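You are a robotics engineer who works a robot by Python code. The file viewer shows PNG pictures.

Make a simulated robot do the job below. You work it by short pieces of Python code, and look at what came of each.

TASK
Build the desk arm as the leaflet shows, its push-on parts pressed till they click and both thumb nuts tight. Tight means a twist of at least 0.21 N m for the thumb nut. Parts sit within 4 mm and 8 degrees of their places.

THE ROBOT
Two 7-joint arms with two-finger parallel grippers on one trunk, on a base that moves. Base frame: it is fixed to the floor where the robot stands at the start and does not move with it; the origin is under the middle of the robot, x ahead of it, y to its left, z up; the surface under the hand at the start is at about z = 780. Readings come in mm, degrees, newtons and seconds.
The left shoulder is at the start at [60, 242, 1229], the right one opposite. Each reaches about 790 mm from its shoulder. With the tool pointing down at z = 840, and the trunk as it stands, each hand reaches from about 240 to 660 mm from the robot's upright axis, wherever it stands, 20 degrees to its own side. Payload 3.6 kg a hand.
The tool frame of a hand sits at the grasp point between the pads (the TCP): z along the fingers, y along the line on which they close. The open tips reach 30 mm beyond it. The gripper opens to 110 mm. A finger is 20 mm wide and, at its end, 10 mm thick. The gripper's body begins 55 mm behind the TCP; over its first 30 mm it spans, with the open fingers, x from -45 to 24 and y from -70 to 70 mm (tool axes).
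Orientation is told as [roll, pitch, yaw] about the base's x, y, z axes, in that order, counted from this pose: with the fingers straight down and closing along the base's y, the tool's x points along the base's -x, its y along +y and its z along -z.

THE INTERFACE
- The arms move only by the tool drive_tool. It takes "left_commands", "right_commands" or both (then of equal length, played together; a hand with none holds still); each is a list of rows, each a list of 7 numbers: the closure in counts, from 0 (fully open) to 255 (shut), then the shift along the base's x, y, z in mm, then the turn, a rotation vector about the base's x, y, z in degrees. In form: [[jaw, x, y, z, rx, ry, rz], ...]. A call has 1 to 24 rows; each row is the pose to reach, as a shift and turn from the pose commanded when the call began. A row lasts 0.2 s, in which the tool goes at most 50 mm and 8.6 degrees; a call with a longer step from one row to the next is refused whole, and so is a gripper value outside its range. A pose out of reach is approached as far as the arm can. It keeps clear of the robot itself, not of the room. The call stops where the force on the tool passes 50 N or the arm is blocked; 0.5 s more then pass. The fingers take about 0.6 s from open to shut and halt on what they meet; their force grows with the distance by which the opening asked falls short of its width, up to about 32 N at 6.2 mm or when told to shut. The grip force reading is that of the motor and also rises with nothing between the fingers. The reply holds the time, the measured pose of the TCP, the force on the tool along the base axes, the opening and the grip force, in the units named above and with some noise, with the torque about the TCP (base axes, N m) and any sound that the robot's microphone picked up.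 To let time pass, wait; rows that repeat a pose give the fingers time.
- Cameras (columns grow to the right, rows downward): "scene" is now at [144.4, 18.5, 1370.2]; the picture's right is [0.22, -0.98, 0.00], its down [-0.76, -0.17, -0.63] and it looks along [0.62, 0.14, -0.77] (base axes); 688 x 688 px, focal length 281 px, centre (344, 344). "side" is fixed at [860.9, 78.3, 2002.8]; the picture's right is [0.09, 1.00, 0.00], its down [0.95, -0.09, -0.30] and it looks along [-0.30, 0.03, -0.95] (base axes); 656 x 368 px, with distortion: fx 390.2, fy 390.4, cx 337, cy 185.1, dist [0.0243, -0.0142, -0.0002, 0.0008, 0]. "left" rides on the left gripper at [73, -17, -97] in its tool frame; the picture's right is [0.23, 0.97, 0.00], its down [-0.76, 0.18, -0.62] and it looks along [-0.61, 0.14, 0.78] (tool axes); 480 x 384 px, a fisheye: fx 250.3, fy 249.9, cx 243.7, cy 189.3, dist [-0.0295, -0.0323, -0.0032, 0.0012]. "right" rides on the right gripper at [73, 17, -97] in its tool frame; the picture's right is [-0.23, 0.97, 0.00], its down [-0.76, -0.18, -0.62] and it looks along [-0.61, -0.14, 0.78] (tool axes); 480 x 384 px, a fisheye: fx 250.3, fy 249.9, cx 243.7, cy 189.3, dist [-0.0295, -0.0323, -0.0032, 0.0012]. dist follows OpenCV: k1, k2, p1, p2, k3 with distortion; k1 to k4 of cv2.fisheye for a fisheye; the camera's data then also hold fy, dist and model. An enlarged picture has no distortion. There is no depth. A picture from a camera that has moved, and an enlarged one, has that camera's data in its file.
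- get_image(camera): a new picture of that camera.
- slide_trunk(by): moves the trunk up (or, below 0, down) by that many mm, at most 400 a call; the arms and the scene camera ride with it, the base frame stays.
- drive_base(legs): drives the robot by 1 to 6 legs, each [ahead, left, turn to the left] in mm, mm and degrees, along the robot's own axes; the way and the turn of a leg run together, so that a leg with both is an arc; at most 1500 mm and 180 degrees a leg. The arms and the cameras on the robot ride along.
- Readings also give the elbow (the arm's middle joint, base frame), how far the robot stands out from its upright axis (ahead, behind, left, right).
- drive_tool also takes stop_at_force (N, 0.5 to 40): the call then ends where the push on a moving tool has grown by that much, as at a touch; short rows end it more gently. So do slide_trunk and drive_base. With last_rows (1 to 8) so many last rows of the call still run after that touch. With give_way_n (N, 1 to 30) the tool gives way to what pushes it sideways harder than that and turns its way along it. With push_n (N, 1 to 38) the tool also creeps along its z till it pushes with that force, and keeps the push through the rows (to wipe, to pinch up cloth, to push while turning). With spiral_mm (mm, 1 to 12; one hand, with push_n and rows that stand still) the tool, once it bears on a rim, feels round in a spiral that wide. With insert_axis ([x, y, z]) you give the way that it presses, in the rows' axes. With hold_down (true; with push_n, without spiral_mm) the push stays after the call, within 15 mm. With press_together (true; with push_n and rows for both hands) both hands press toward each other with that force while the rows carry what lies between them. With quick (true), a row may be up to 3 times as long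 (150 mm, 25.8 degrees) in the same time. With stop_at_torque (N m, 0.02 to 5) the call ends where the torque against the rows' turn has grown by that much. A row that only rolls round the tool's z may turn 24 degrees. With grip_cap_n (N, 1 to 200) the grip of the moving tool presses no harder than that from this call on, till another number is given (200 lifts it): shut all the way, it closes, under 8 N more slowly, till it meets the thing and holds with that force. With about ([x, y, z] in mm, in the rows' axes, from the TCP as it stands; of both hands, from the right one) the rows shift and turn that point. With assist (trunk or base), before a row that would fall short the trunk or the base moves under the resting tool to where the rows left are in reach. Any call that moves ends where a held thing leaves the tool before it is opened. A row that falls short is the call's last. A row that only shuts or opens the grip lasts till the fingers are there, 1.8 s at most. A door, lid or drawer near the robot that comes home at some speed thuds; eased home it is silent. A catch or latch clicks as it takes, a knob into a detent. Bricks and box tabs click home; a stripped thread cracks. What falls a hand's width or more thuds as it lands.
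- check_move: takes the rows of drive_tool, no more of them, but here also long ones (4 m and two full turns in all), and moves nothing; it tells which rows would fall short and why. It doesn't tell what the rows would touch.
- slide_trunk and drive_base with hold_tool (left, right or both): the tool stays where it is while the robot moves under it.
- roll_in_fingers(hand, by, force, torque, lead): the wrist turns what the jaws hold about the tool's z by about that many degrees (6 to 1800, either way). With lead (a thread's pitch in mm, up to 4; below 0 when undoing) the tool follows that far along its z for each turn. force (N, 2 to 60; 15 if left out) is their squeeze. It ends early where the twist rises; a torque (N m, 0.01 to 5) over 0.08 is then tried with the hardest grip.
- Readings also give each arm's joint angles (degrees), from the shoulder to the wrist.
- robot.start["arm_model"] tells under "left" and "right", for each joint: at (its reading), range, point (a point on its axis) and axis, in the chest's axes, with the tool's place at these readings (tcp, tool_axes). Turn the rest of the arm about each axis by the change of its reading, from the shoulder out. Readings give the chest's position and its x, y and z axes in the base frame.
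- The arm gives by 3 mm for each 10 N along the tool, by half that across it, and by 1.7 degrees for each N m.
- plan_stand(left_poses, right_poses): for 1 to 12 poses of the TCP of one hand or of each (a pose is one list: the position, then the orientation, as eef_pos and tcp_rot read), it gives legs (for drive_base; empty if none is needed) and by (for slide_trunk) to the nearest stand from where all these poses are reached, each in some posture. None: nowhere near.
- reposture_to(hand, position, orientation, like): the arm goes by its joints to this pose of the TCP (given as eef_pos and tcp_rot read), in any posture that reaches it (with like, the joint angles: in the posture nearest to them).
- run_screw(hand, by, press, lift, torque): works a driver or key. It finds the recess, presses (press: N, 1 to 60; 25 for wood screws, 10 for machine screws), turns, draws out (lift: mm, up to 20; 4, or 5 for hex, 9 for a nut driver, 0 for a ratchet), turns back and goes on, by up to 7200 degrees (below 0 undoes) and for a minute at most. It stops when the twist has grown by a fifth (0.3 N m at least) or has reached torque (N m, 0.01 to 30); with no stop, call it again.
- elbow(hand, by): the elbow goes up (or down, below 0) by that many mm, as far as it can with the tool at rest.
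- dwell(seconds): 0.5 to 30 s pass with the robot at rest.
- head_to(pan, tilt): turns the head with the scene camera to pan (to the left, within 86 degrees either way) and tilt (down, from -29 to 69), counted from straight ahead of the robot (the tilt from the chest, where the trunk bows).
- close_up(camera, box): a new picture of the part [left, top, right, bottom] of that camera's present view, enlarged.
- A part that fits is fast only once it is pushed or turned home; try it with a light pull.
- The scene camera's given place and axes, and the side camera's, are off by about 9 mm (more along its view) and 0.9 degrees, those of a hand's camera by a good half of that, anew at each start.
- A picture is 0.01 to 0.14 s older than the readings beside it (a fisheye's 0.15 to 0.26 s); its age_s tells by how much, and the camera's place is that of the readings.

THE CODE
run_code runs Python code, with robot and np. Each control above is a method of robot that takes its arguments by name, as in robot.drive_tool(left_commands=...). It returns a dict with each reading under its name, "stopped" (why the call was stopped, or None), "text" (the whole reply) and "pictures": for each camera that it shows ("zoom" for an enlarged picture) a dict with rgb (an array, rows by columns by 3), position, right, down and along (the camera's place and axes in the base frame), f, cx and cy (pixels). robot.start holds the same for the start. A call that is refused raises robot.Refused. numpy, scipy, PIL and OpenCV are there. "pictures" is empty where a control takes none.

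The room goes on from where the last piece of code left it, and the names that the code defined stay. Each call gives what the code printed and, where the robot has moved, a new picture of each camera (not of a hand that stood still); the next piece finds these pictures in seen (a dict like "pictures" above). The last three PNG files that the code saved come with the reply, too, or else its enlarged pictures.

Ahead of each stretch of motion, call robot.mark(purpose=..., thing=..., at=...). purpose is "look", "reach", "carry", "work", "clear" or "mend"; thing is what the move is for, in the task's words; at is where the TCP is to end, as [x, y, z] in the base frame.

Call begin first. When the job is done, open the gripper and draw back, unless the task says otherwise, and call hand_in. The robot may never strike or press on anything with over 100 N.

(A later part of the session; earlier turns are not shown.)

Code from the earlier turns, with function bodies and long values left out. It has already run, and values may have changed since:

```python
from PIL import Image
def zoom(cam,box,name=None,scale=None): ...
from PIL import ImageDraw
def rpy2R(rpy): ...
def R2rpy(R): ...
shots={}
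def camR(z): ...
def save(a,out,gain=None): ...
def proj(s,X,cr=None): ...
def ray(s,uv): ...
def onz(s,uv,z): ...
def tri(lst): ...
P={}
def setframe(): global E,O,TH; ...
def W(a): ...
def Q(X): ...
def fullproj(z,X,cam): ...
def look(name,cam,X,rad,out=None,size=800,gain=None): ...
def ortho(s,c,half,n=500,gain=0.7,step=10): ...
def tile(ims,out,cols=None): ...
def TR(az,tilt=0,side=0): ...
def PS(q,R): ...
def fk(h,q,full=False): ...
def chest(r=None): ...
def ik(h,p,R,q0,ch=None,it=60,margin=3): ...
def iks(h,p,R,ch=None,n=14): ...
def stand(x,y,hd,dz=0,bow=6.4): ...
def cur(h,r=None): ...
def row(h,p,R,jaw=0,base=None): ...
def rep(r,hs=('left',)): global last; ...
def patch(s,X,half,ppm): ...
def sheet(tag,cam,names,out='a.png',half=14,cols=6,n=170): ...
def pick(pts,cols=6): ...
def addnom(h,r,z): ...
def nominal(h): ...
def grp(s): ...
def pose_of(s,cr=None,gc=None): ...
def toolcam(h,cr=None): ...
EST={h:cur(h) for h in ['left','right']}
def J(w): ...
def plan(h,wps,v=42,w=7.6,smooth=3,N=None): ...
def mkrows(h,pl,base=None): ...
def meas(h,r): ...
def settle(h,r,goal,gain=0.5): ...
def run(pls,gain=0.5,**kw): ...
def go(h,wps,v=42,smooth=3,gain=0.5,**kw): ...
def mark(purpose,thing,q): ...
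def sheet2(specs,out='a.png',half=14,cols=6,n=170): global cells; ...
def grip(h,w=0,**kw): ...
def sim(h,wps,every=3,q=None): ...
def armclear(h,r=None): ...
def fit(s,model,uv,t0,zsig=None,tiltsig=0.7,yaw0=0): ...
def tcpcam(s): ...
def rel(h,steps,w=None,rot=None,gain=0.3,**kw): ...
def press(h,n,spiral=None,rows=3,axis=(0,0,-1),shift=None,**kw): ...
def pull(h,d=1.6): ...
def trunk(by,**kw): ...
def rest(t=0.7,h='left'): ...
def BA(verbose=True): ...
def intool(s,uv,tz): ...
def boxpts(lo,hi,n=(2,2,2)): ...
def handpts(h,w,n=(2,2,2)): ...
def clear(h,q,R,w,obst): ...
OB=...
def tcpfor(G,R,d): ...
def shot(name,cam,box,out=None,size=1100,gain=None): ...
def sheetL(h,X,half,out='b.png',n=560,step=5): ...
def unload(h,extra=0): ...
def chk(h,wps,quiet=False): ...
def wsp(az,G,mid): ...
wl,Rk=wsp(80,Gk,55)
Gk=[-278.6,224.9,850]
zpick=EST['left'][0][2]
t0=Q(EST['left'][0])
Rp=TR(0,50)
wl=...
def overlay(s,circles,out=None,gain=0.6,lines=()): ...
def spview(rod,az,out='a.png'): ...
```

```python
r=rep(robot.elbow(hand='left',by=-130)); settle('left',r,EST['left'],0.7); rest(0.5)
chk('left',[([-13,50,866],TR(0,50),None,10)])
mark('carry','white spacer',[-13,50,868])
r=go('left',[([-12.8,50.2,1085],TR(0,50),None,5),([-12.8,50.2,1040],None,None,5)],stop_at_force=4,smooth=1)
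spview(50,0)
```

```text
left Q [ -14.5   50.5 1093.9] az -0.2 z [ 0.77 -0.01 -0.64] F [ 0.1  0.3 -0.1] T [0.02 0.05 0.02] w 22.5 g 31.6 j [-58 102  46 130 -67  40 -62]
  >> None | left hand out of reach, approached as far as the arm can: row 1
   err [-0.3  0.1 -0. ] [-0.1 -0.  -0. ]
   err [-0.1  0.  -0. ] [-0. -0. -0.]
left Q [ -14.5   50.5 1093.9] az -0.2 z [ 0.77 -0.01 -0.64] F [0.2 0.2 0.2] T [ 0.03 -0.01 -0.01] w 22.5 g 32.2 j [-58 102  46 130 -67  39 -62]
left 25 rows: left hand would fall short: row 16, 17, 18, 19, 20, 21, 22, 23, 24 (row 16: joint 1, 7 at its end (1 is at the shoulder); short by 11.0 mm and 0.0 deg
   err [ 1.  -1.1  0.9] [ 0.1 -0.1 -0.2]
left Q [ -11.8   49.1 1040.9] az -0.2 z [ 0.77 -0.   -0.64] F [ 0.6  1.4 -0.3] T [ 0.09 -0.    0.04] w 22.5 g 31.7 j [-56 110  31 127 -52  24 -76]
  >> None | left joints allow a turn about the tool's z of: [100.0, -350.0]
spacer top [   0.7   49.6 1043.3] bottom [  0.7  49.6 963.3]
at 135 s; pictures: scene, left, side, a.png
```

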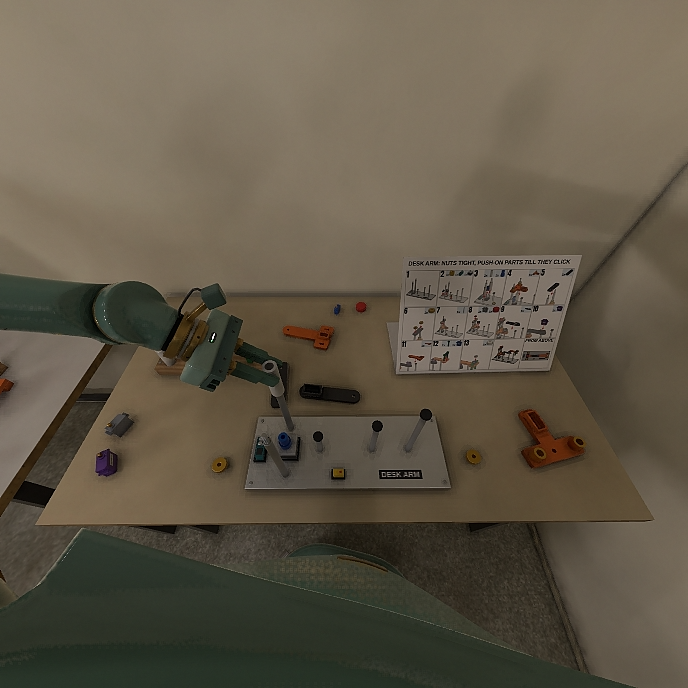

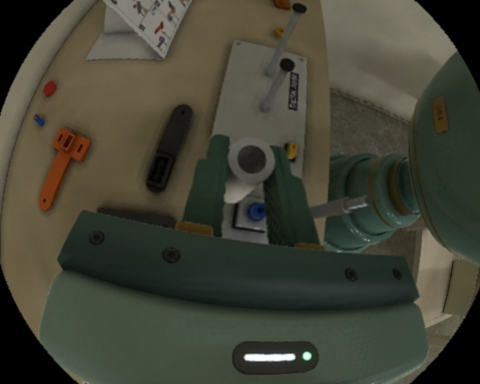

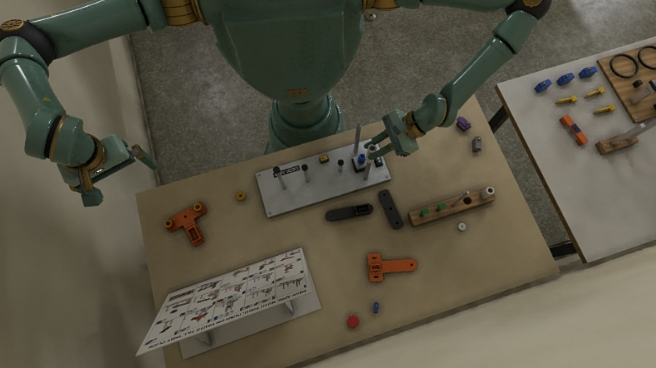

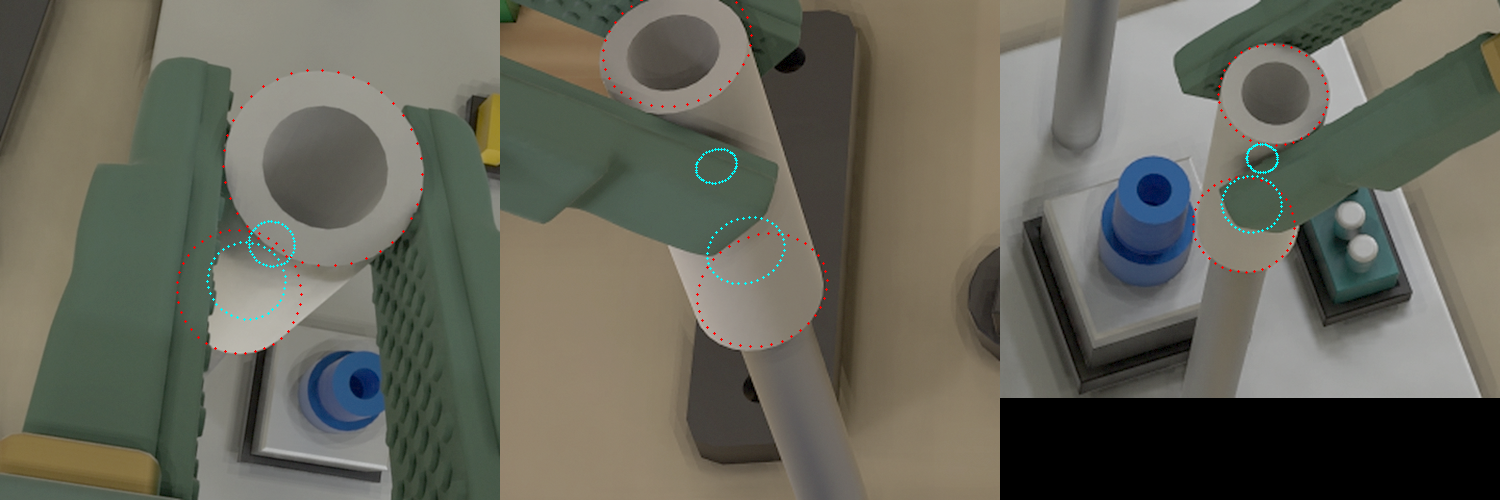

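```python
def onrod(rod,az,z,tilt=50): return ([-13*np.cos(np.radians(az)),rod-13*np.sin(np.radians(az)),z],TR(az,tilt))
for az in[0,-10,-20,-30,10,20,30]:
    print(az,end=' '); chk('left',[onrod(50,az/2,1000)+(None,8),onrod(50,az,960)+(None,8),onrod(50,az,866)+(None,8)])
S=iks('left',W([-13,50,1040]),TR(0,50),n=40)
for q,el in sorted(S,key=lambda a:a[1][2]): 
    if q[5]>0: print(q.round(),Q(el).round())
```

```text
0 left 24 rows: left hand would fall short: row 13, 14, 15, 16, 17, 18, 19, 20, 21, 22, 23, 24 (row 13: joint 1, 7 at its end (1 is at the shoulder); short by 3.0 mm 
-10 left 24 rows: left hand would fall short: row 15, 16, 17, 18, 19, 20, 21, 22, 23, 24 (row 15: joint 1, 7 at its end (1 is at the shoulder); short by 10.0 mm and 0.0
-20 left 24 rows: left hand would fall short: row 14, 15, 16, 17, 18, 19, 20, 21, 22, 23, 24 (row 14: joint 1, 2, 7 at its end (1 is at the shoulder); short by 4.0 mm a
-30 left 24 rows: left hand would fall short: row 13, 14, 15, 16, 17, 18, 19, 20, 21, 22, 23, 24 (row 13: joint 1, 2 at its end (1 is at the shoulder); short by 7.0 mm 
10 left 24 rows: left hand would fall short: row 11, 12, 13, 14, 15, 16, 17, 18, 19, 20, 21, 22, 23, 24 (row 11: joint 1, 7 at its end (1 is at the shoulder); short by
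20 left 24 rows: left hand would fall short: row 15, 16, 17, 18, 19, 20, 21, 22, 23, 24 (row 15: joint 1, 2 at its end (1 is at the shoulder); short by 9.0 mm and 0.0 
30 left 24 rows: left hand would fall short: row 14, 15, 16, 17, 18, 19, 20, 21, 22, 23, 24 (row 14: joint 1, 2 at its end (1 is at the shoulder); short by 9.0 mm and 
[   8.   25.    8.  127. -146.  124.  -89.] [-241. -175.  999.]
[   7.   39.    0.  127. -128.  102.  -75.] [-302. -168. 1038.]
[   7.   49.   -6.  127. -117.   88.  -69.] [-337. -159. 1073.]
[ 24.  71. -35. 127. -95.  57. -60.] [-387. -127. 1176.]
[ 33.  75. -46. 127. -91.  52. -60.] [-391. -119. 1196.]
[ 118.   73. -142.  127.  -58.   27.  -71.] [-379.  -77. 1300.]
[-61. 108.  37. 127. -57.  27. -72.] [-378.  -77. 1302.]
[-50. 115.  22. 127. -32.  20. -91.] [-360.  -60. 1338.]
[-50. 115.  22. 127. -32.  20. -91.] [-360.  -60. 1338.]
at 135 s; pictures: scene, side
```

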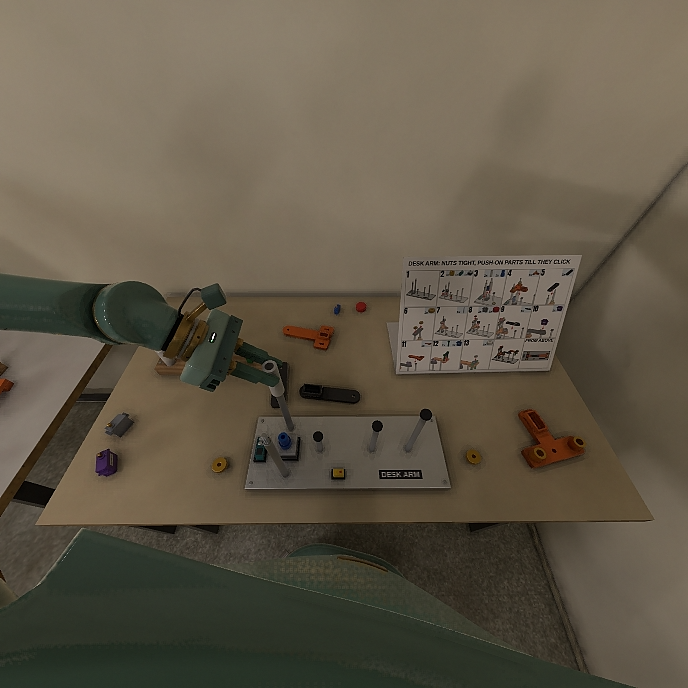

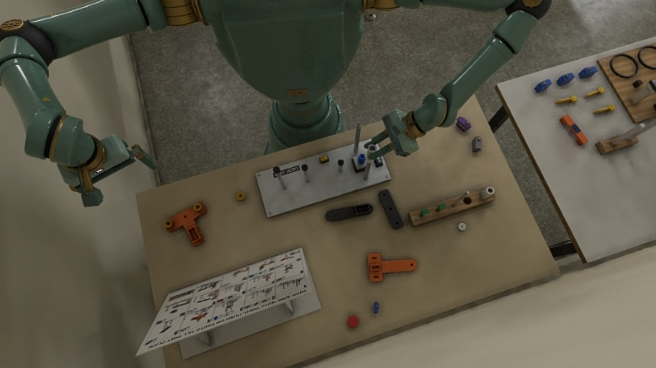

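```python
mark('carry','white spacer',[-13,50,868])
r=go('left',[([-12.6,50,990],TR(0,50),None,5)],stop_at_force=6,smooth=1)
if not r['stopped']: r=trunk(-116,stop_at_force=8); armclear('left')
```

```text
err [ 0.4 -0.9  0.8] [-0.1 -0.1 -0.1]
left Q [-12.2  49.1 990.8] az -0.1 z [ 0.77 -0.   -0.64] F [-0.7  0.8 -0.6] T [0.01 0.04 0.02] w 22.5 g 31.5 j [-65 115  30 123 -31  17 -97]
  >> None | left joints allow a turn about the tool's z of: [80.0, -360.0]
left Q [-12.6  49.3 874.6] az -0.1 z [ 0.77 -0.   -0.64] F [ 0.4  1.9 -0.8] T [-0.02  0.01 -0.02] w 22.5 g 32.0 j [-60 110  28 128 -43  14 -88]
right Q [ 556.9   22.1 1132.7] az 104.1 z [-0.  0. -1.] F [ 0.4 -1.   0.6] T [-0.    0.03 -0.03] w 110.2 g 0.0 j [ 126   64  -94  102 -125  135  -38]
chest [ 122. -287. 1166.] bow 9.6 shoulder [-109. -216. 1163.]
elbow [-367.  -37. 1181.] wrist [-157.   50.  996.] forearm axis to rods [186. 157.]
at 146 s; pictures: scene, right, left, side
```

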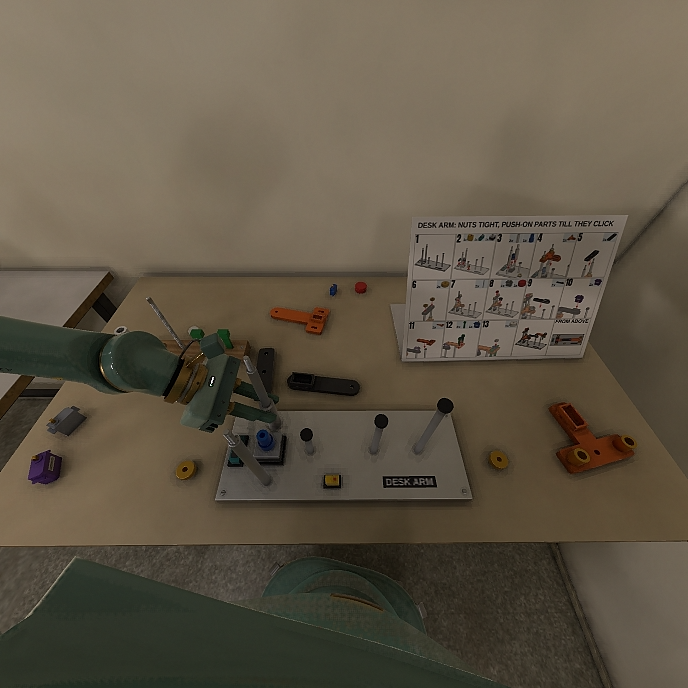

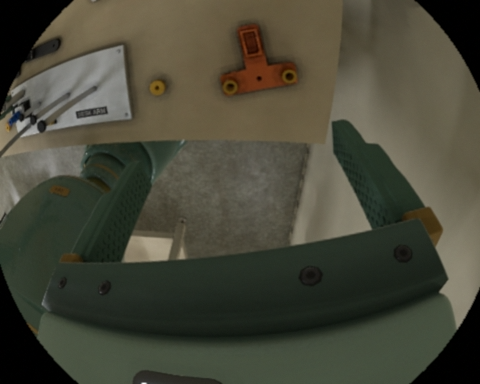

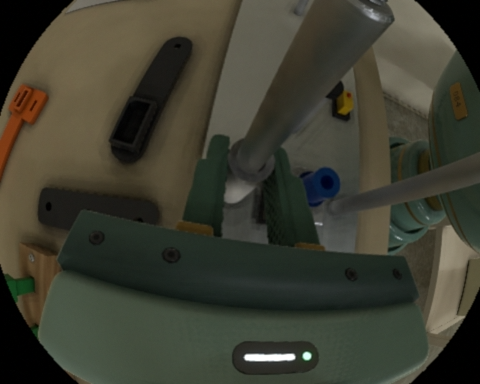

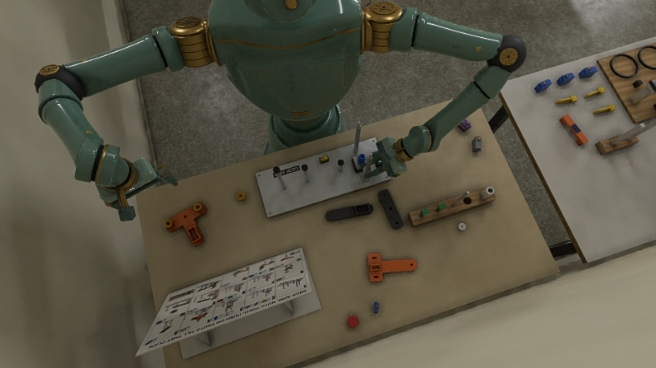

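```python
r=rel('left',[[0,0.3,-2*k] for k in range(1,7)],stop_at_force=6)
mark('clear','white spacer',[-85,50,925])
grip('left',34)
Gk=[-334.5,225.2,850]; Rk=TR(75,50)
wl=[([-45,50,900],TR(0,50),None,18),([-110,50,925],TR(5,50),None),([-260,110,915],TR(50,50),None),(tcpfor(Gk,Rk,85)+[0,0,3],Rk,40),(tcpfor(Gk,Rk,52)+[0,0,6],Rk,40,20)]
sim('left',wl,3); chk('left',wl)
```

```text
err [-0.7  1.5  6. ] [-0.   0.  -0.1]
left Q [-13.3  51.1 868.6] az -0.2 z [ 0.77 -0.   -0.64] F [-1.6 -0.6  2.1] T [-0.01  0.    0.04] w 22.5 g 32.0 j [-63 110  30 127 -42  14 -89]
  >> stopped in row 5 (left hand): the force on the tool changed by as much as was asked; the commanded pose now lies on the row's line, as far along as the tool got | left joints allow a turn about the tool's z of: [90.0, -360.0] / stopped in row 5 (left hand): the force on the tool changed by as much as was asked; the commanded pose now lies on the row's line, as far along as the tool got
   err [ 1.5 -0.5 -0.8] [-0.1  0.   0. ]
left Q [-11.8  50.6 867.8] az -0.2 z [ 0.77 -0.   -0.64] F [ 1.  -0.3  0.8] T [ 0.01 -0.01  0.  ] w 34.5 g 0.1 j [-63 110  30 127 -42  14 -89]
  >> None | left joints allow a turn about the tool's z of: [90.0, -360.0]
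0 [-17.  51. 873.] [-61. 109.  29. 127. -43.  16. -89.] e0.001 [-366.  -39. 1179.]
3 [-68.  50. 908.] [-12.  95. -12. 129. -58.  33. -85.] e0.000 [-405. -116. 1176.]
6 [-156.   68.  922.] [  24.  109.  -56.  126.  -19.   27. -115.] e0.000 [-405. -155. 1244.]
9 [-231.   99.  917.] [  40.  111.  -75.  122.    0.   18. -119.] e0.000 [-410. -190. 1244.]
12 [-312.  140.  911.] [  52.  110.  -84.  115.   14.    7. -115.] e0.000 [-415. -203. 1227.]
15 [-346.  182.  893.] [  54.  104.  -84.  107.   20.   -1. -110.] e0.001 [-418. -180. 1200.]
16 [-345.  187.  889.] [  54.  103.  -84.  106.   20.   -1. -110.] e0.001 [-418. -175. 1195.]
left 17 rows: every row is in reach
at 148 s; pictures: scene, left, side
```

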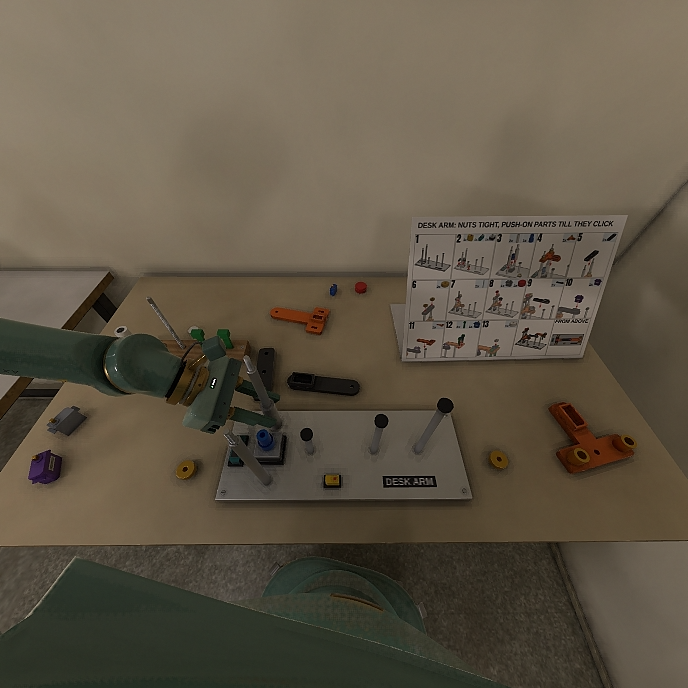

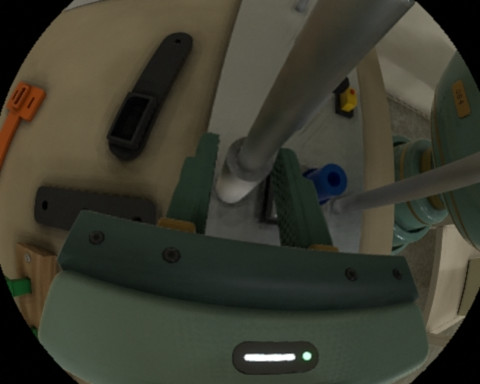

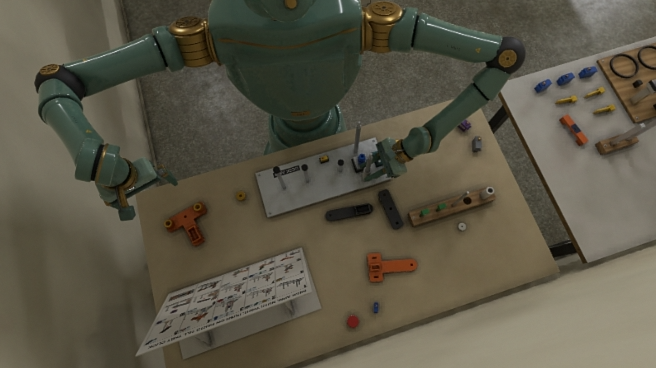

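```python
Rk=TR(35,50)
wl=[([-45,50,900],TR(0,50),None,18),([-110,55,925],TR(3,50),None),([-300,125,925],TR(25,50),None),(tcpfor(Gk,Rk,85)+[0,0,3],Rk,42),(tcpfor(Gk,Rk,52)+[0,0,6],Rk,42,20)]
sim('left',wl,3)
if chk('left',wl+[(tcpfor(Gk,Rk,17),None,None,14)]):
    mark('reach','white spacer',tcpfor(Gk,Rk,17))
    r=go('left',wl); armclear('left'); rest(); sheetL('left',[-335,225.3,864.7],22,n=440)
```

```text
0 [-17.  51. 872.] [-61. 109.  29. 127. -43.  16. -89.] e0.001 [-366.  -39. 1179.]
3 [-63.  52. 905.] [-29.  95.   6. 128. -61.  34. -83.] e0.000 [-403. -111. 1169.]
6 [-168.   76.  925.] [  17.  108.  -47.  119.  -25.   41. -120.] e0.000 [-403. -142. 1242.]
9 [-278.  119.  924.] [  23.  108.  -56.  100.  -17.   53. -130.] e0.000 [-406. -152. 1240.]
12 [-367.  177.  909.] [  20.   97.  -49.   75.  -25.   63. -125.] e0.000 [-410. -134. 1185.]
15 [-367.  202.  889.] [  21.   89.  -42.   69.  -36.   64. -118.] e0.000 [-408. -125. 1147.]
left 18 rows: every row is in reach
   err [-0.6 -1.4  1.7] [0.  0.4 0.5]
left Q [-367.7  200.9  891.1] az 35.5 z [ 0.62  0.45 -0.65] F [-2.   0.5  0. ] T [0.02 0.01 0.02] w 41.4 g 0.1 j [  25   90  -48   70  -34   62 -118]
  >> None | left joints allow a turn about the tool's z of: [50.0, -290.0]
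elbow [-412. -129. 1152.] wrist [-486.  116. 1012.] forearm axis to rods [441. 457.]
   err [-0.3 -1.7 -1.1] [0.  0.2 0.1]
left Q [-367.8  199.9  889.2] az 35.4 z [ 0.62  0.44 -0.65] F [ 0.3 -0.2  0.3] T [-0.03 -0.    0.01] w 41.4 g 0.1 j [  25   90  -48   70  -34   62 -118]
tcp [-367.6  200.6  889.6]
at 152 s; pictures: scene, left, side, b.png
```

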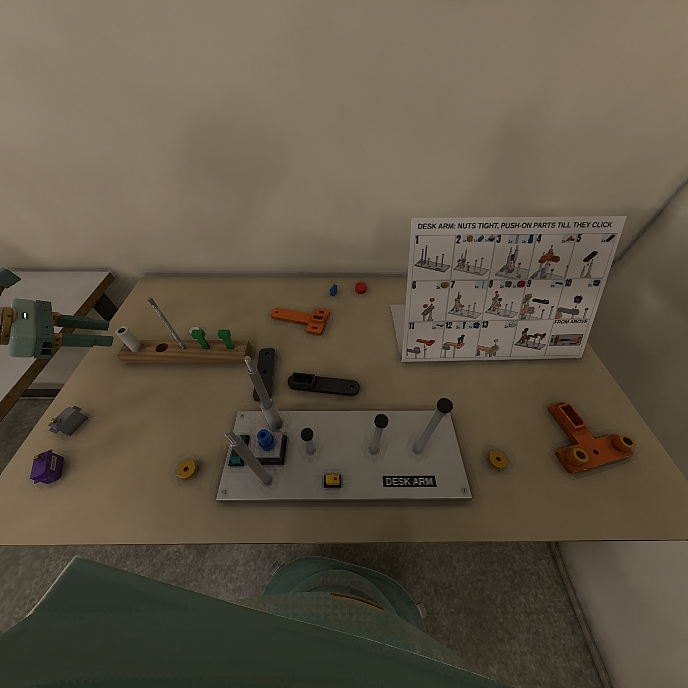

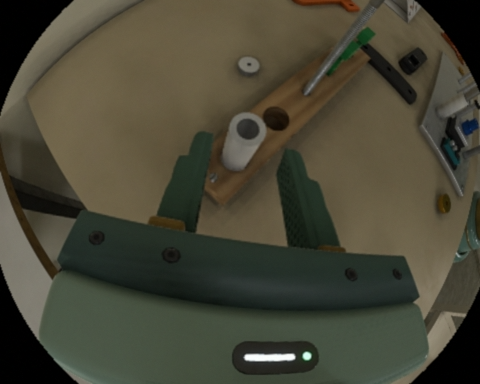

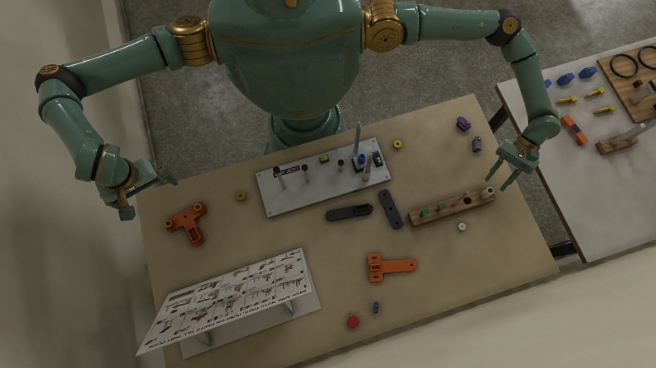

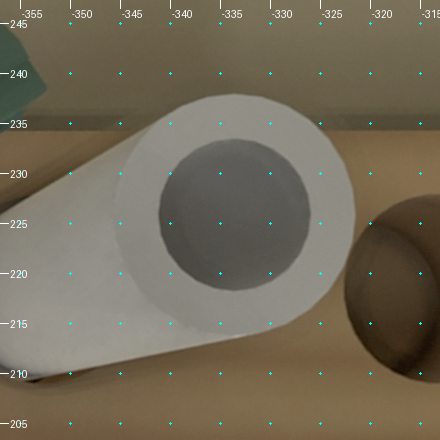

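```python
Gk=[-333.8,225.8,850]
go('left',[(tcpfor(Gk,Rk,17),Rk,None,14)]); grip('left'); rest(0.5)
sheetL('left',[-334,225,864.7],22,'a.png',n=440); zpick=EST['left'][0][2]
mark('carry','white spacer',[-12,-44,1094])
trunk(130); t0=Q(EST['left'][0])
for az in[-20,-28]:
    wl=[([-280,150,1060],TR(20,50),None),([-110,20,1105],TR(az+5,50),None),(onrod(-50,az,1104)[0]+np.array([-25,10,0]),TR(az,50),None,35),onrod(-50,az,1102)+(None,15),onrod(-50,az,1094)+(None,7)]
    chk('left',wl); chk('left',wl+[onrod(-50,az,866)+(None,20)])
sim('left',wl+[onrod(-50,az,866)+(None,20)],3)
```

```text
err [ 1.5  0.8 -0.1] [ 0.  -0.1 -0.2]
left Q [-343.   219.1  860.8] az 34.8 z [ 0.63  0.44 -0.64] F [-0.3  0.1 -0.5] T [-0.01  0.01  0.04] w 41.4 g 0.2 j [  28   83  -46   68  -42   61 -114]
  >> None | left joints allow a turn about the tool's z of: [60.0, -290.0]
   err [ 0.7  0.7 -0.5] [ 0.  -0.1 -0. ]
left Q [-343.   219.4  860.4] az 34.9 z [ 0.63  0.44 -0.64] F [ 0.2 -0.3  0.5] T [-0.02 -0.01  0.01] w 22.6 g 32.6 j [  28   83  -46   67  -43   61 -114]
  >> None | left joints allow a turn about the tool's z of: [60.0, -290.0]
   err [ 0.5  0.5 -0.3] [ 0. -0. -0.]
left Q [-343.   219.4  860.4] az 34.9 z [ 0.63  0.44 -0.64] F [-0.  -0.2  0.1] T [-0.01 -0.04  0.  ] w 22.5 g 31.8 j [  28   83  -46   67  -43   61 -114]
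tcp [-343.2  219.2  860.5]
left Q [-343.5  219.5  990.6] az 34.9 z [ 0.63  0.44 -0.64] F [-0.4  0.1 -0.2] T [-0.   -0.01  0.  ] w 22.5 g 32.4 j [  26   74  -37   60  -61   69 -108]
right Q [ 557.5   22.1 1263.2] az 104.1 z [-0.    0.01 -1.  ] F [ 0.1 -0.4 -0.8] T [-0.07 -0.02  0.01] w 110.2 g 0.0 j [ 121   59  -98   93 -123  131  -39]
chest [ 114. -322. 1295.] bow 3.9 shoulder [-118. -251. 1294.]
left 16 rows: every row is in reach
left 27 rows: every row is in reach
left 16 rows: every row is in reach
left 28 rows: every row is in reach
0 [-336.  211.  999.] [  24.   76.  -36.   64.  -59.   68. -107.] e0.000 [-398. -134. 1218.]
3 [-274.  147. 1056.] [  13.   94.  -35.   88.  -45.   64. -113.] e0.000 [-418. -161. 1301.]
6 [-188.   79. 1084.] [  13.   98.  -32.  105.  -51.   69. -115.] e0.000 [-417. -164. 1323.]
9 [-101.   13. 1103.] [  14.   87.  -21.  121.  -71.   80. -105.] e0.001 [-415. -153. 1273.]
12 [ -29.  -36. 1103.] [ 21.  74. -25. 133. -86.  82. -87.] e0.000 [-394. -133. 1206.]
15 [ -11.  -44. 1079.] [ 21.  69. -29. 134. -92.  80. -84.] e0.000 [-385. -129. 1183.]
18 [ -11.  -44. 1022.] [ 17.  67. -34. 129. -97.  77. -90.] e0.000 [-379. -138. 1163.]
21 [-11. -44. 964.] [  13.   62.  -39.  121. -100.   74.  -96.] e0.000 [-369. -145. 1139.]
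24 [-11. -44. 905.] [  12.   57.  -43.  112. -102.   72. -103.] e0.000 [-354. -151. 1113.]
27 [-11. -44. 866.] [  11.   54.  -45.  105. -103.   71. -108.] e0.000 [-341. -154. 1096.]
at 157 s; pictures: scene, right, left, side, a.png
```

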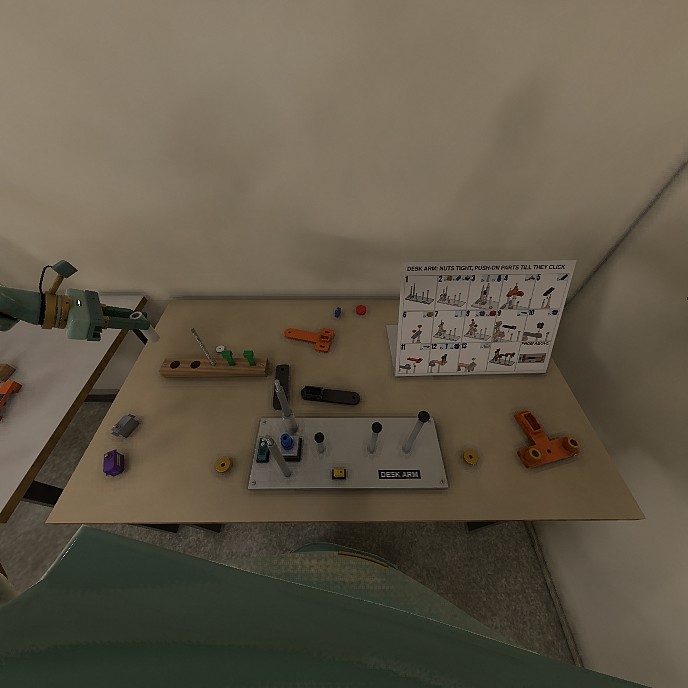

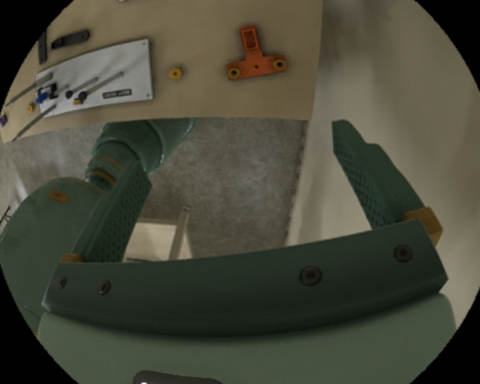

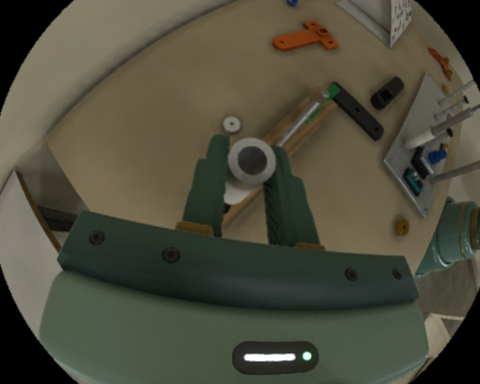

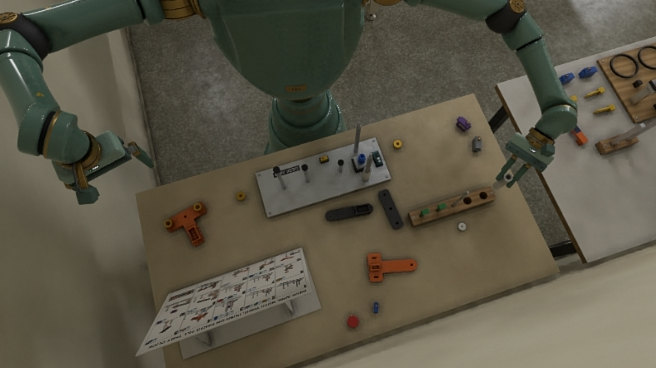

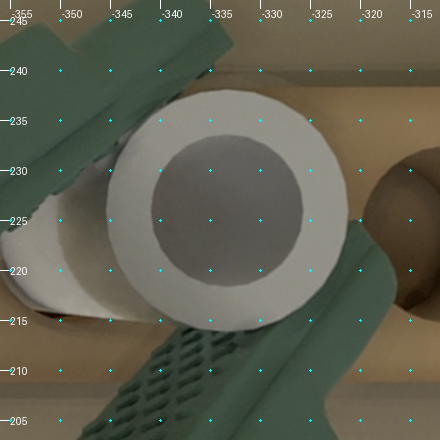

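```python
def onrod(rod,az,z,tilt=50,off=12.0): return (np.array([-off*np.cos(np.radians(az)),rod-off*np.sin(np.radians(az)),z]),TR(az,tilt))
az=-20
OB.update(spF=(0,50,12,871),coup=(0,0,11,866),step=(0,0,25,825))
print(clear('left',*onrod(-50,az,867),32,OB))
wl=[([-280,150,1060],TR(20,50),None),([-110,20,1105],TR(az+5,50),None),(onrod(-50,az,1104)[0]+np.array([-25,10,0]),TR(az,50),None,35),onrod(-50,az,1100)+(None,15),onrod(-50,az,1091)+(None,7)]
r=go('left',wl); armclear('left'); rest()
def spview(rod,az,out='a.png',off=12):
    t=Q(EST['left'][0]); c=t+[off*np.cos(np.radians(az)),off*np.sin(np.radians(az)),864.7-zpick]; b=c-[0,0,80]; print('spacer top',c.round(1),'bottom',b.round(1))
    cs=[(c,12,'red'),(b,12,'red'),([0,rod,1005.8],3.5,'cyan'),([0,rod,977],7,'cyan')]
    look('v1','left',W((b+c)/2-[0,0,15]),32,size=450); look('v2','scene',W(b+[0,0,5]),40,size=450); look('v3','side',W(b+[0,0,15]),45,size=700)
    tile([overlay('v1',cs),overlay('v2',cs),overlay('v3',cs).crop((125,0,575,400))],out)
spview(-50,az)
```

```text
{'cam/rodN': 13.5, 'f-1/rodN': 9.0, 'f-1/coup': 10.9, 'f-1/step': 15.9, 'g-1/rodN': 9.0, 'g-1/coup': 5.0, 'f1/rodN': 9.0, 'g1/rodN': 9.0}
   err [-0.9 -0.2 -0.4] [ 0.2 -0.3 -0.1]
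left Q [ -12.2  -46.1 1090.6] az -20.1 z [ 0.72 -0.26 -0.64] F [ 0.1 -0.6  0. ] T [0.02 0.03 0.04] w 22.5 g 32.1 j [ 16  75 -26 139 -89  69 -74]
  >> None | left joints allow a turn about the tool's z of: [90.0, -240.0]
elbow [-398. -146. 1211.] wrist [-149.    2. 1212.] forearm axis to rods [259. 259.]
   err [-0.6 -0.1 -0.1] [ 0.2 -0.2  0. ]
left Q [ -12.4  -46.1 1090.7] az -20.1 z [ 0.72 -0.26 -0.64] F [-0.2 -0.1 -0.7] T [ 0.02 -0.02 -0.01] w 22.5 g 31.9 j [ 16  75 -26 139 -89  69 -74]
spacer top [  -0.8  -50.1 1094.9] bottom [  -0.8  -50.1 1014.9]
at 161 s; pictures: scene, left, side, a.png
```

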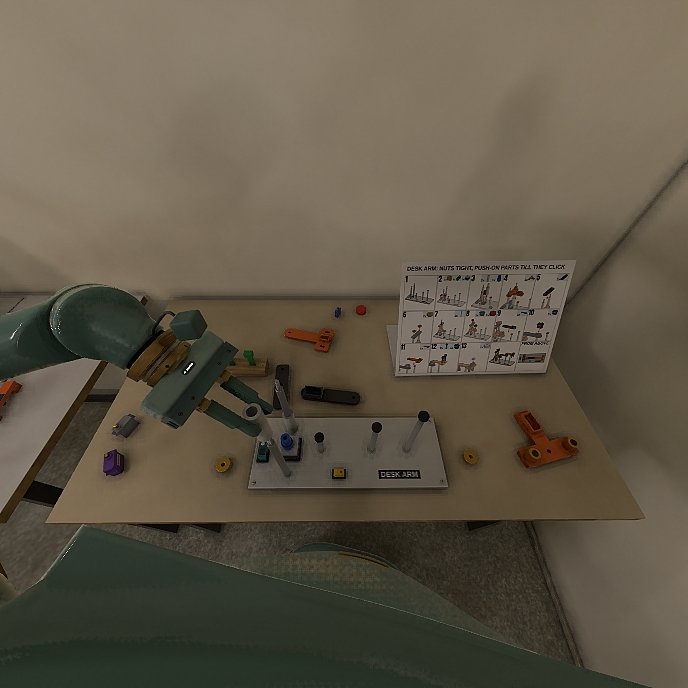

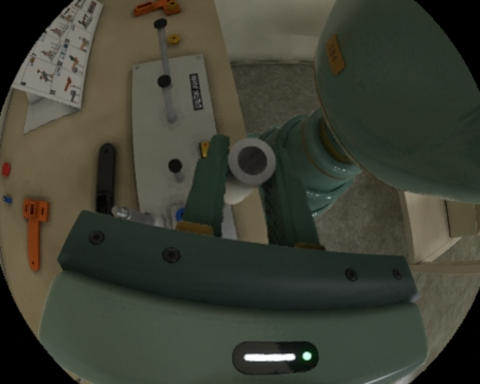

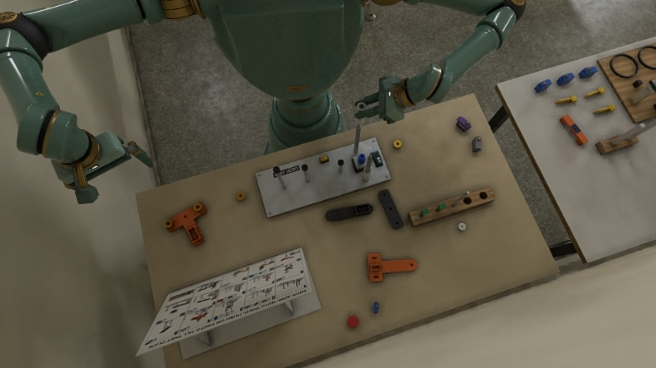

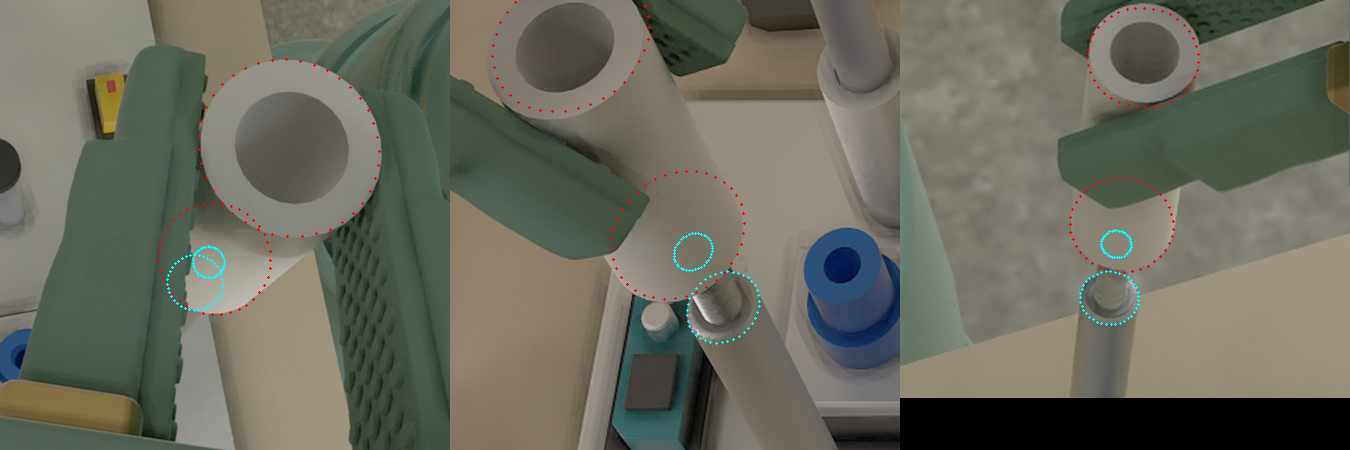

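```python
a=onrod(-50,az,1085); b=onrod(-50,az,862)
wl=[a+(None,6),b+(None,10.5)]
if chk('left',wl):
    mark('carry','white spacer',b[0])
    r=go('left',wl,stop_at_force=6,smooth=1); armclear('left')
```

```text
left 25 rows: every row is in reach
   err [0.9 0.1 5.2] [-0.2  0.1 -0.1]
left Q [-10.4 -45.8 867.2] az -20.1 z [ 0.72 -0.27 -0.64] F [-0.1 -0.4  1.3] T [-0.01 -0.05 -0.03] w 22.5 g 32.0 j [   8   56  -45  108 -100   60  -99]
  >> stopped in row 23 (left hand): the force on the tool changed by as much as was asked; the commanded pose now lies on the row's line, as far along as the tool got | left joints allow a turn about the tool's z of: [70.0, -310.0] / stopped in row 23 (left hand): the force on the tool changed by as much as was asked; the commanded pose now lies on the row's line, as far along as the tool got
elbow [-349. -164. 1104.] wrist [-147.    5.  988.] forearm axis to rods [157. 154.]
at 171 s; pictures: scene, left, side
```

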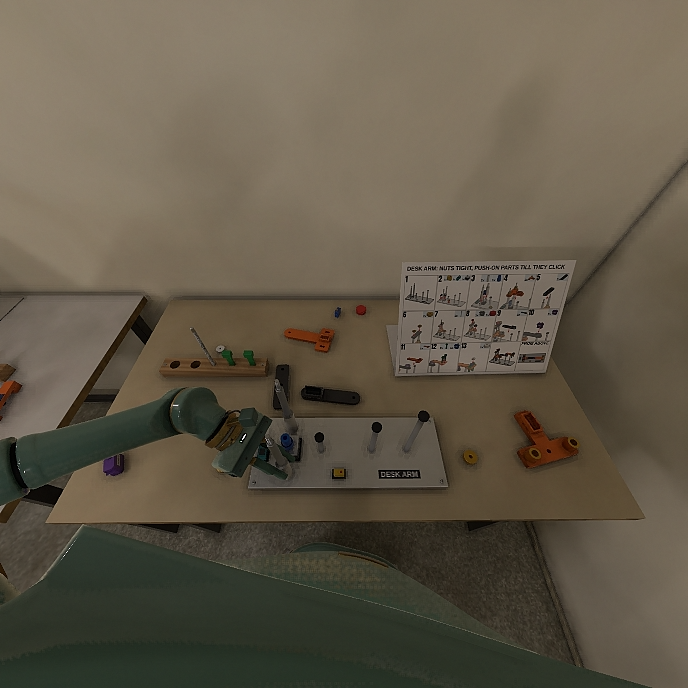

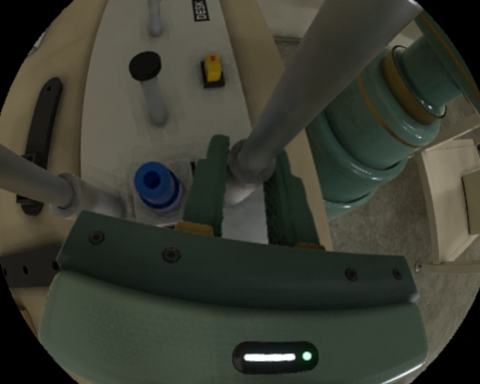

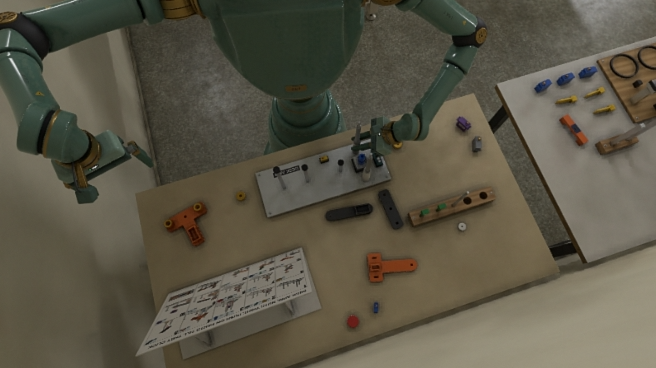

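```python
mark('clear','white spacer',[-100,-15,935])
grip('left',31)
for n in ['carH','bushA','bushB','barN','barM','barF']: print(n,Q(P[n]))
r=robot.dwell(seconds=0.5); settle('right',r,EST['right'],0.7); rep(r,('right',))
c=[580,30,790.3]; ims=[]
for cam in ['right','side']:
    look('car'+cam,cam,W(c),110,size=1100); ims.append(ortho('car'+cam,c,80,640))
tile(ims,'a.png')
z=robot.get_image(camera='scene')['pictures']['scene']; sd=dict(cam='scene',p=np.array(z['position']),R=camR(z),f=z['f'],cx=344,cy=344)
print('leaflet foot',Q(onz(sd,(395,377),780)),Q(onz(sd,(547,374),780)),'top',[Q(onz(sd,u,zz)).round() for u in[(403,261),(576,261)] for zz in(980,1020)])
```

```text
err [-0.7 -0.4 -1.8] [ 0.   0.1 -0. ]
left Q [-11.1 -46.2 865.4] az -20.1 z [ 0.72 -0.27 -0.64] F [-0.6 -0.3  0.2] T [ 0.01  0.02 -0.01] w 30.4 g 0.0 j [   8   56  -45  108 -100   60  -99]
  >> None | left joints allow a turn about the tool's z of: [70.0, -310.0]
carH [587.31  -4.94 790.31]
bushA [538.61 -16.71 812.5 ]
bushB [635.91   6.82 812.53]
barN [-40.25 121.9  788.62]
barM [-43.31 171.82 788.59]
barF [-46.72 221.74 788.8 ]
   err [-0.5 -1.   0.6] [0. 0. 0.]
right Q [ 557.    21.1 1263.8] az 104.1 z [-0.    0.01 -1.  ] F [ 0.6 -0.5  0.6] T [-0.   -0.02 -0.01] w 110.2 g 0.1 j [ 121   59  -98   93 -123  131  -39]
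leaflet foot [263.3  200.87 780.  ] [688.95 209.63 780.  ] top [array([286., 451., 980.]), array([ 271.,  392., 1020.]), array([769., 452., 980.]), array([ 712.,  394., 1020.])]
at 172 s; pictures: scene, left, side, a.png
```

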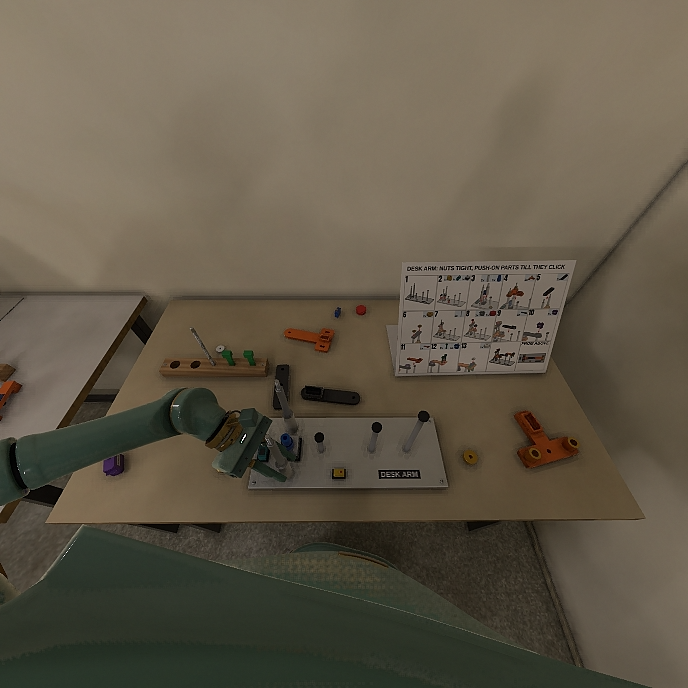

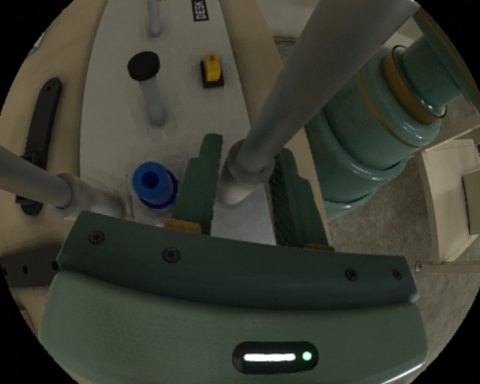

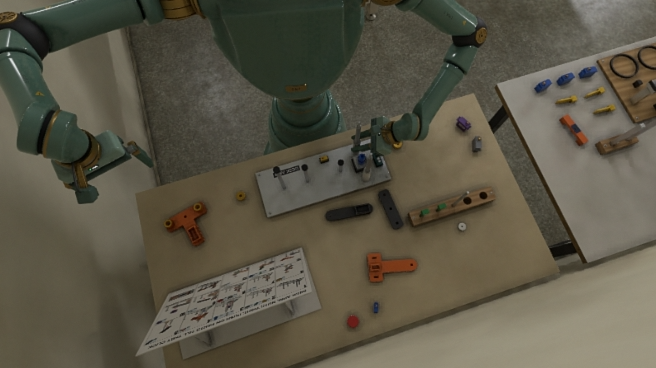

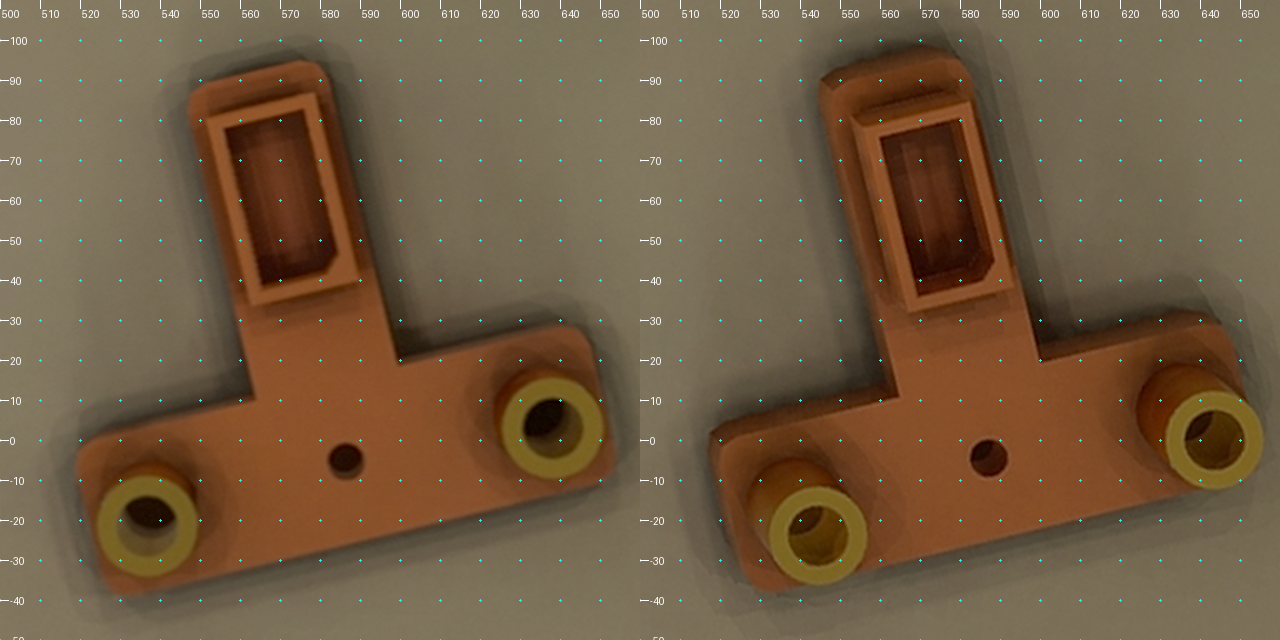

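```python
wl=[([-45,-34,897],TR(-20,50),None,18),([-115,-5,925],TR(-12,45),None),([-170,100,935],TR(45,15),None),([-110,180,915],TR(85,0),50),([-43.3,171.8,865],TR(93.7,0),52,30)]
wr=[([576.7,38.8,900],TR(103.6),56),([576.7,38.8,850],None,None,20)]
pl=plan('left',wl); pr=plan('right',wr,N=len(pl)); print(len(pl))
sim('left',wl,4)
a=chk('left',wl); b=chk('right',wr+[([576.7,38.8,812],None,None,20)])
if a and b:
    mark('reach','orange carriage',[576.7,38.8,812])
    r=run({'left':pl,'right':pr}); armclear('left'); rest(0.7,'right')
    sheet2([('R6','right',['carH','bushA','bushB','nutR','FR','BR'])])
```

```text
24
0 [-15. -44. 870.] [   7.   57.  -44.  109. -100.   61. -100.] e0.000 [-355. -164. 1108.]
4 [-88. -15. 914.] [   1.   71.  -35.  113.  -88.   58. -101.] e0.000 [-397. -169. 1176.]
8 [-136.   35.  929.] [  0.  80. -32. 116. -98.  48. -64.] e0.000 [-411. -164. 1223.]
12 [-161.   84.  933.] [  10.   76.  -33.  117. -128.   64.  -25.] e0.000 [-401. -152. 1204.]
16 [-142.  137.  926.] [  29.   59.  -41.  106. -150.   95.   -8.] e0.000 [-349. -101. 1143.]
20 [-89. 177. 899.] [  41.   42.  -48.   88. -161.  108.    6.] e0.000 [-271.  -48. 1110.]
23 [-43. 172. 865.] [  42.   35.  -52.   82. -163.  104.   18.] e0.000 [-236.  -41. 1092.]
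left 24 rows: every row is in reach
right 16 rows: every row is in reach
   err [-1.6 -1.1  0.2] [-0.2  0.1 -0.1]
   err [-0.5 -0.4 -1.3] [ 0.2 -0.4 -0.1]
left Q [-44.9 170.7 865.2] az 93.6 z [-0. -0. -1.] F [-0.3 -0.3  0.7] T [-0.01  0.01 -0.04] w 52.6 g 0.0 j [  51   39  -68   82 -149   94   27]
right Q [576.2  38.4 848.7] az 103.5 z [ 0.01  0.   -1.  ] F [ 0.2 -0.5 -0.4] T [0.03 0.   0.01] w 56.2 g 0.1 j [  66   50  -94   73 -121   71  -18]
  >> None | left joints allow a turn about the tool's z of: [220.0, -150.0] / right joints allow a turn about the tool's z of: [200.0, -160.0]
elbow [-248.  -23. 1124.] wrist [ -44.  172. 1055.] forearm axis to rods [207. 134.]
   err [-0.2 -0.2 -0.6] [ 0.1 -0.2 -0.1]
right Q [576.3  38.4 848.8] az 103.5 z [ 0.01  0.   -1.  ] F [-0.4  0.4 -0.8] T [-0.04  0.01  0.03] w 56.2 g 0.0 j [  66   50  -94   73 -121   71  -18]
at 178 s; pictures: scene, right, left, side, a.png
```

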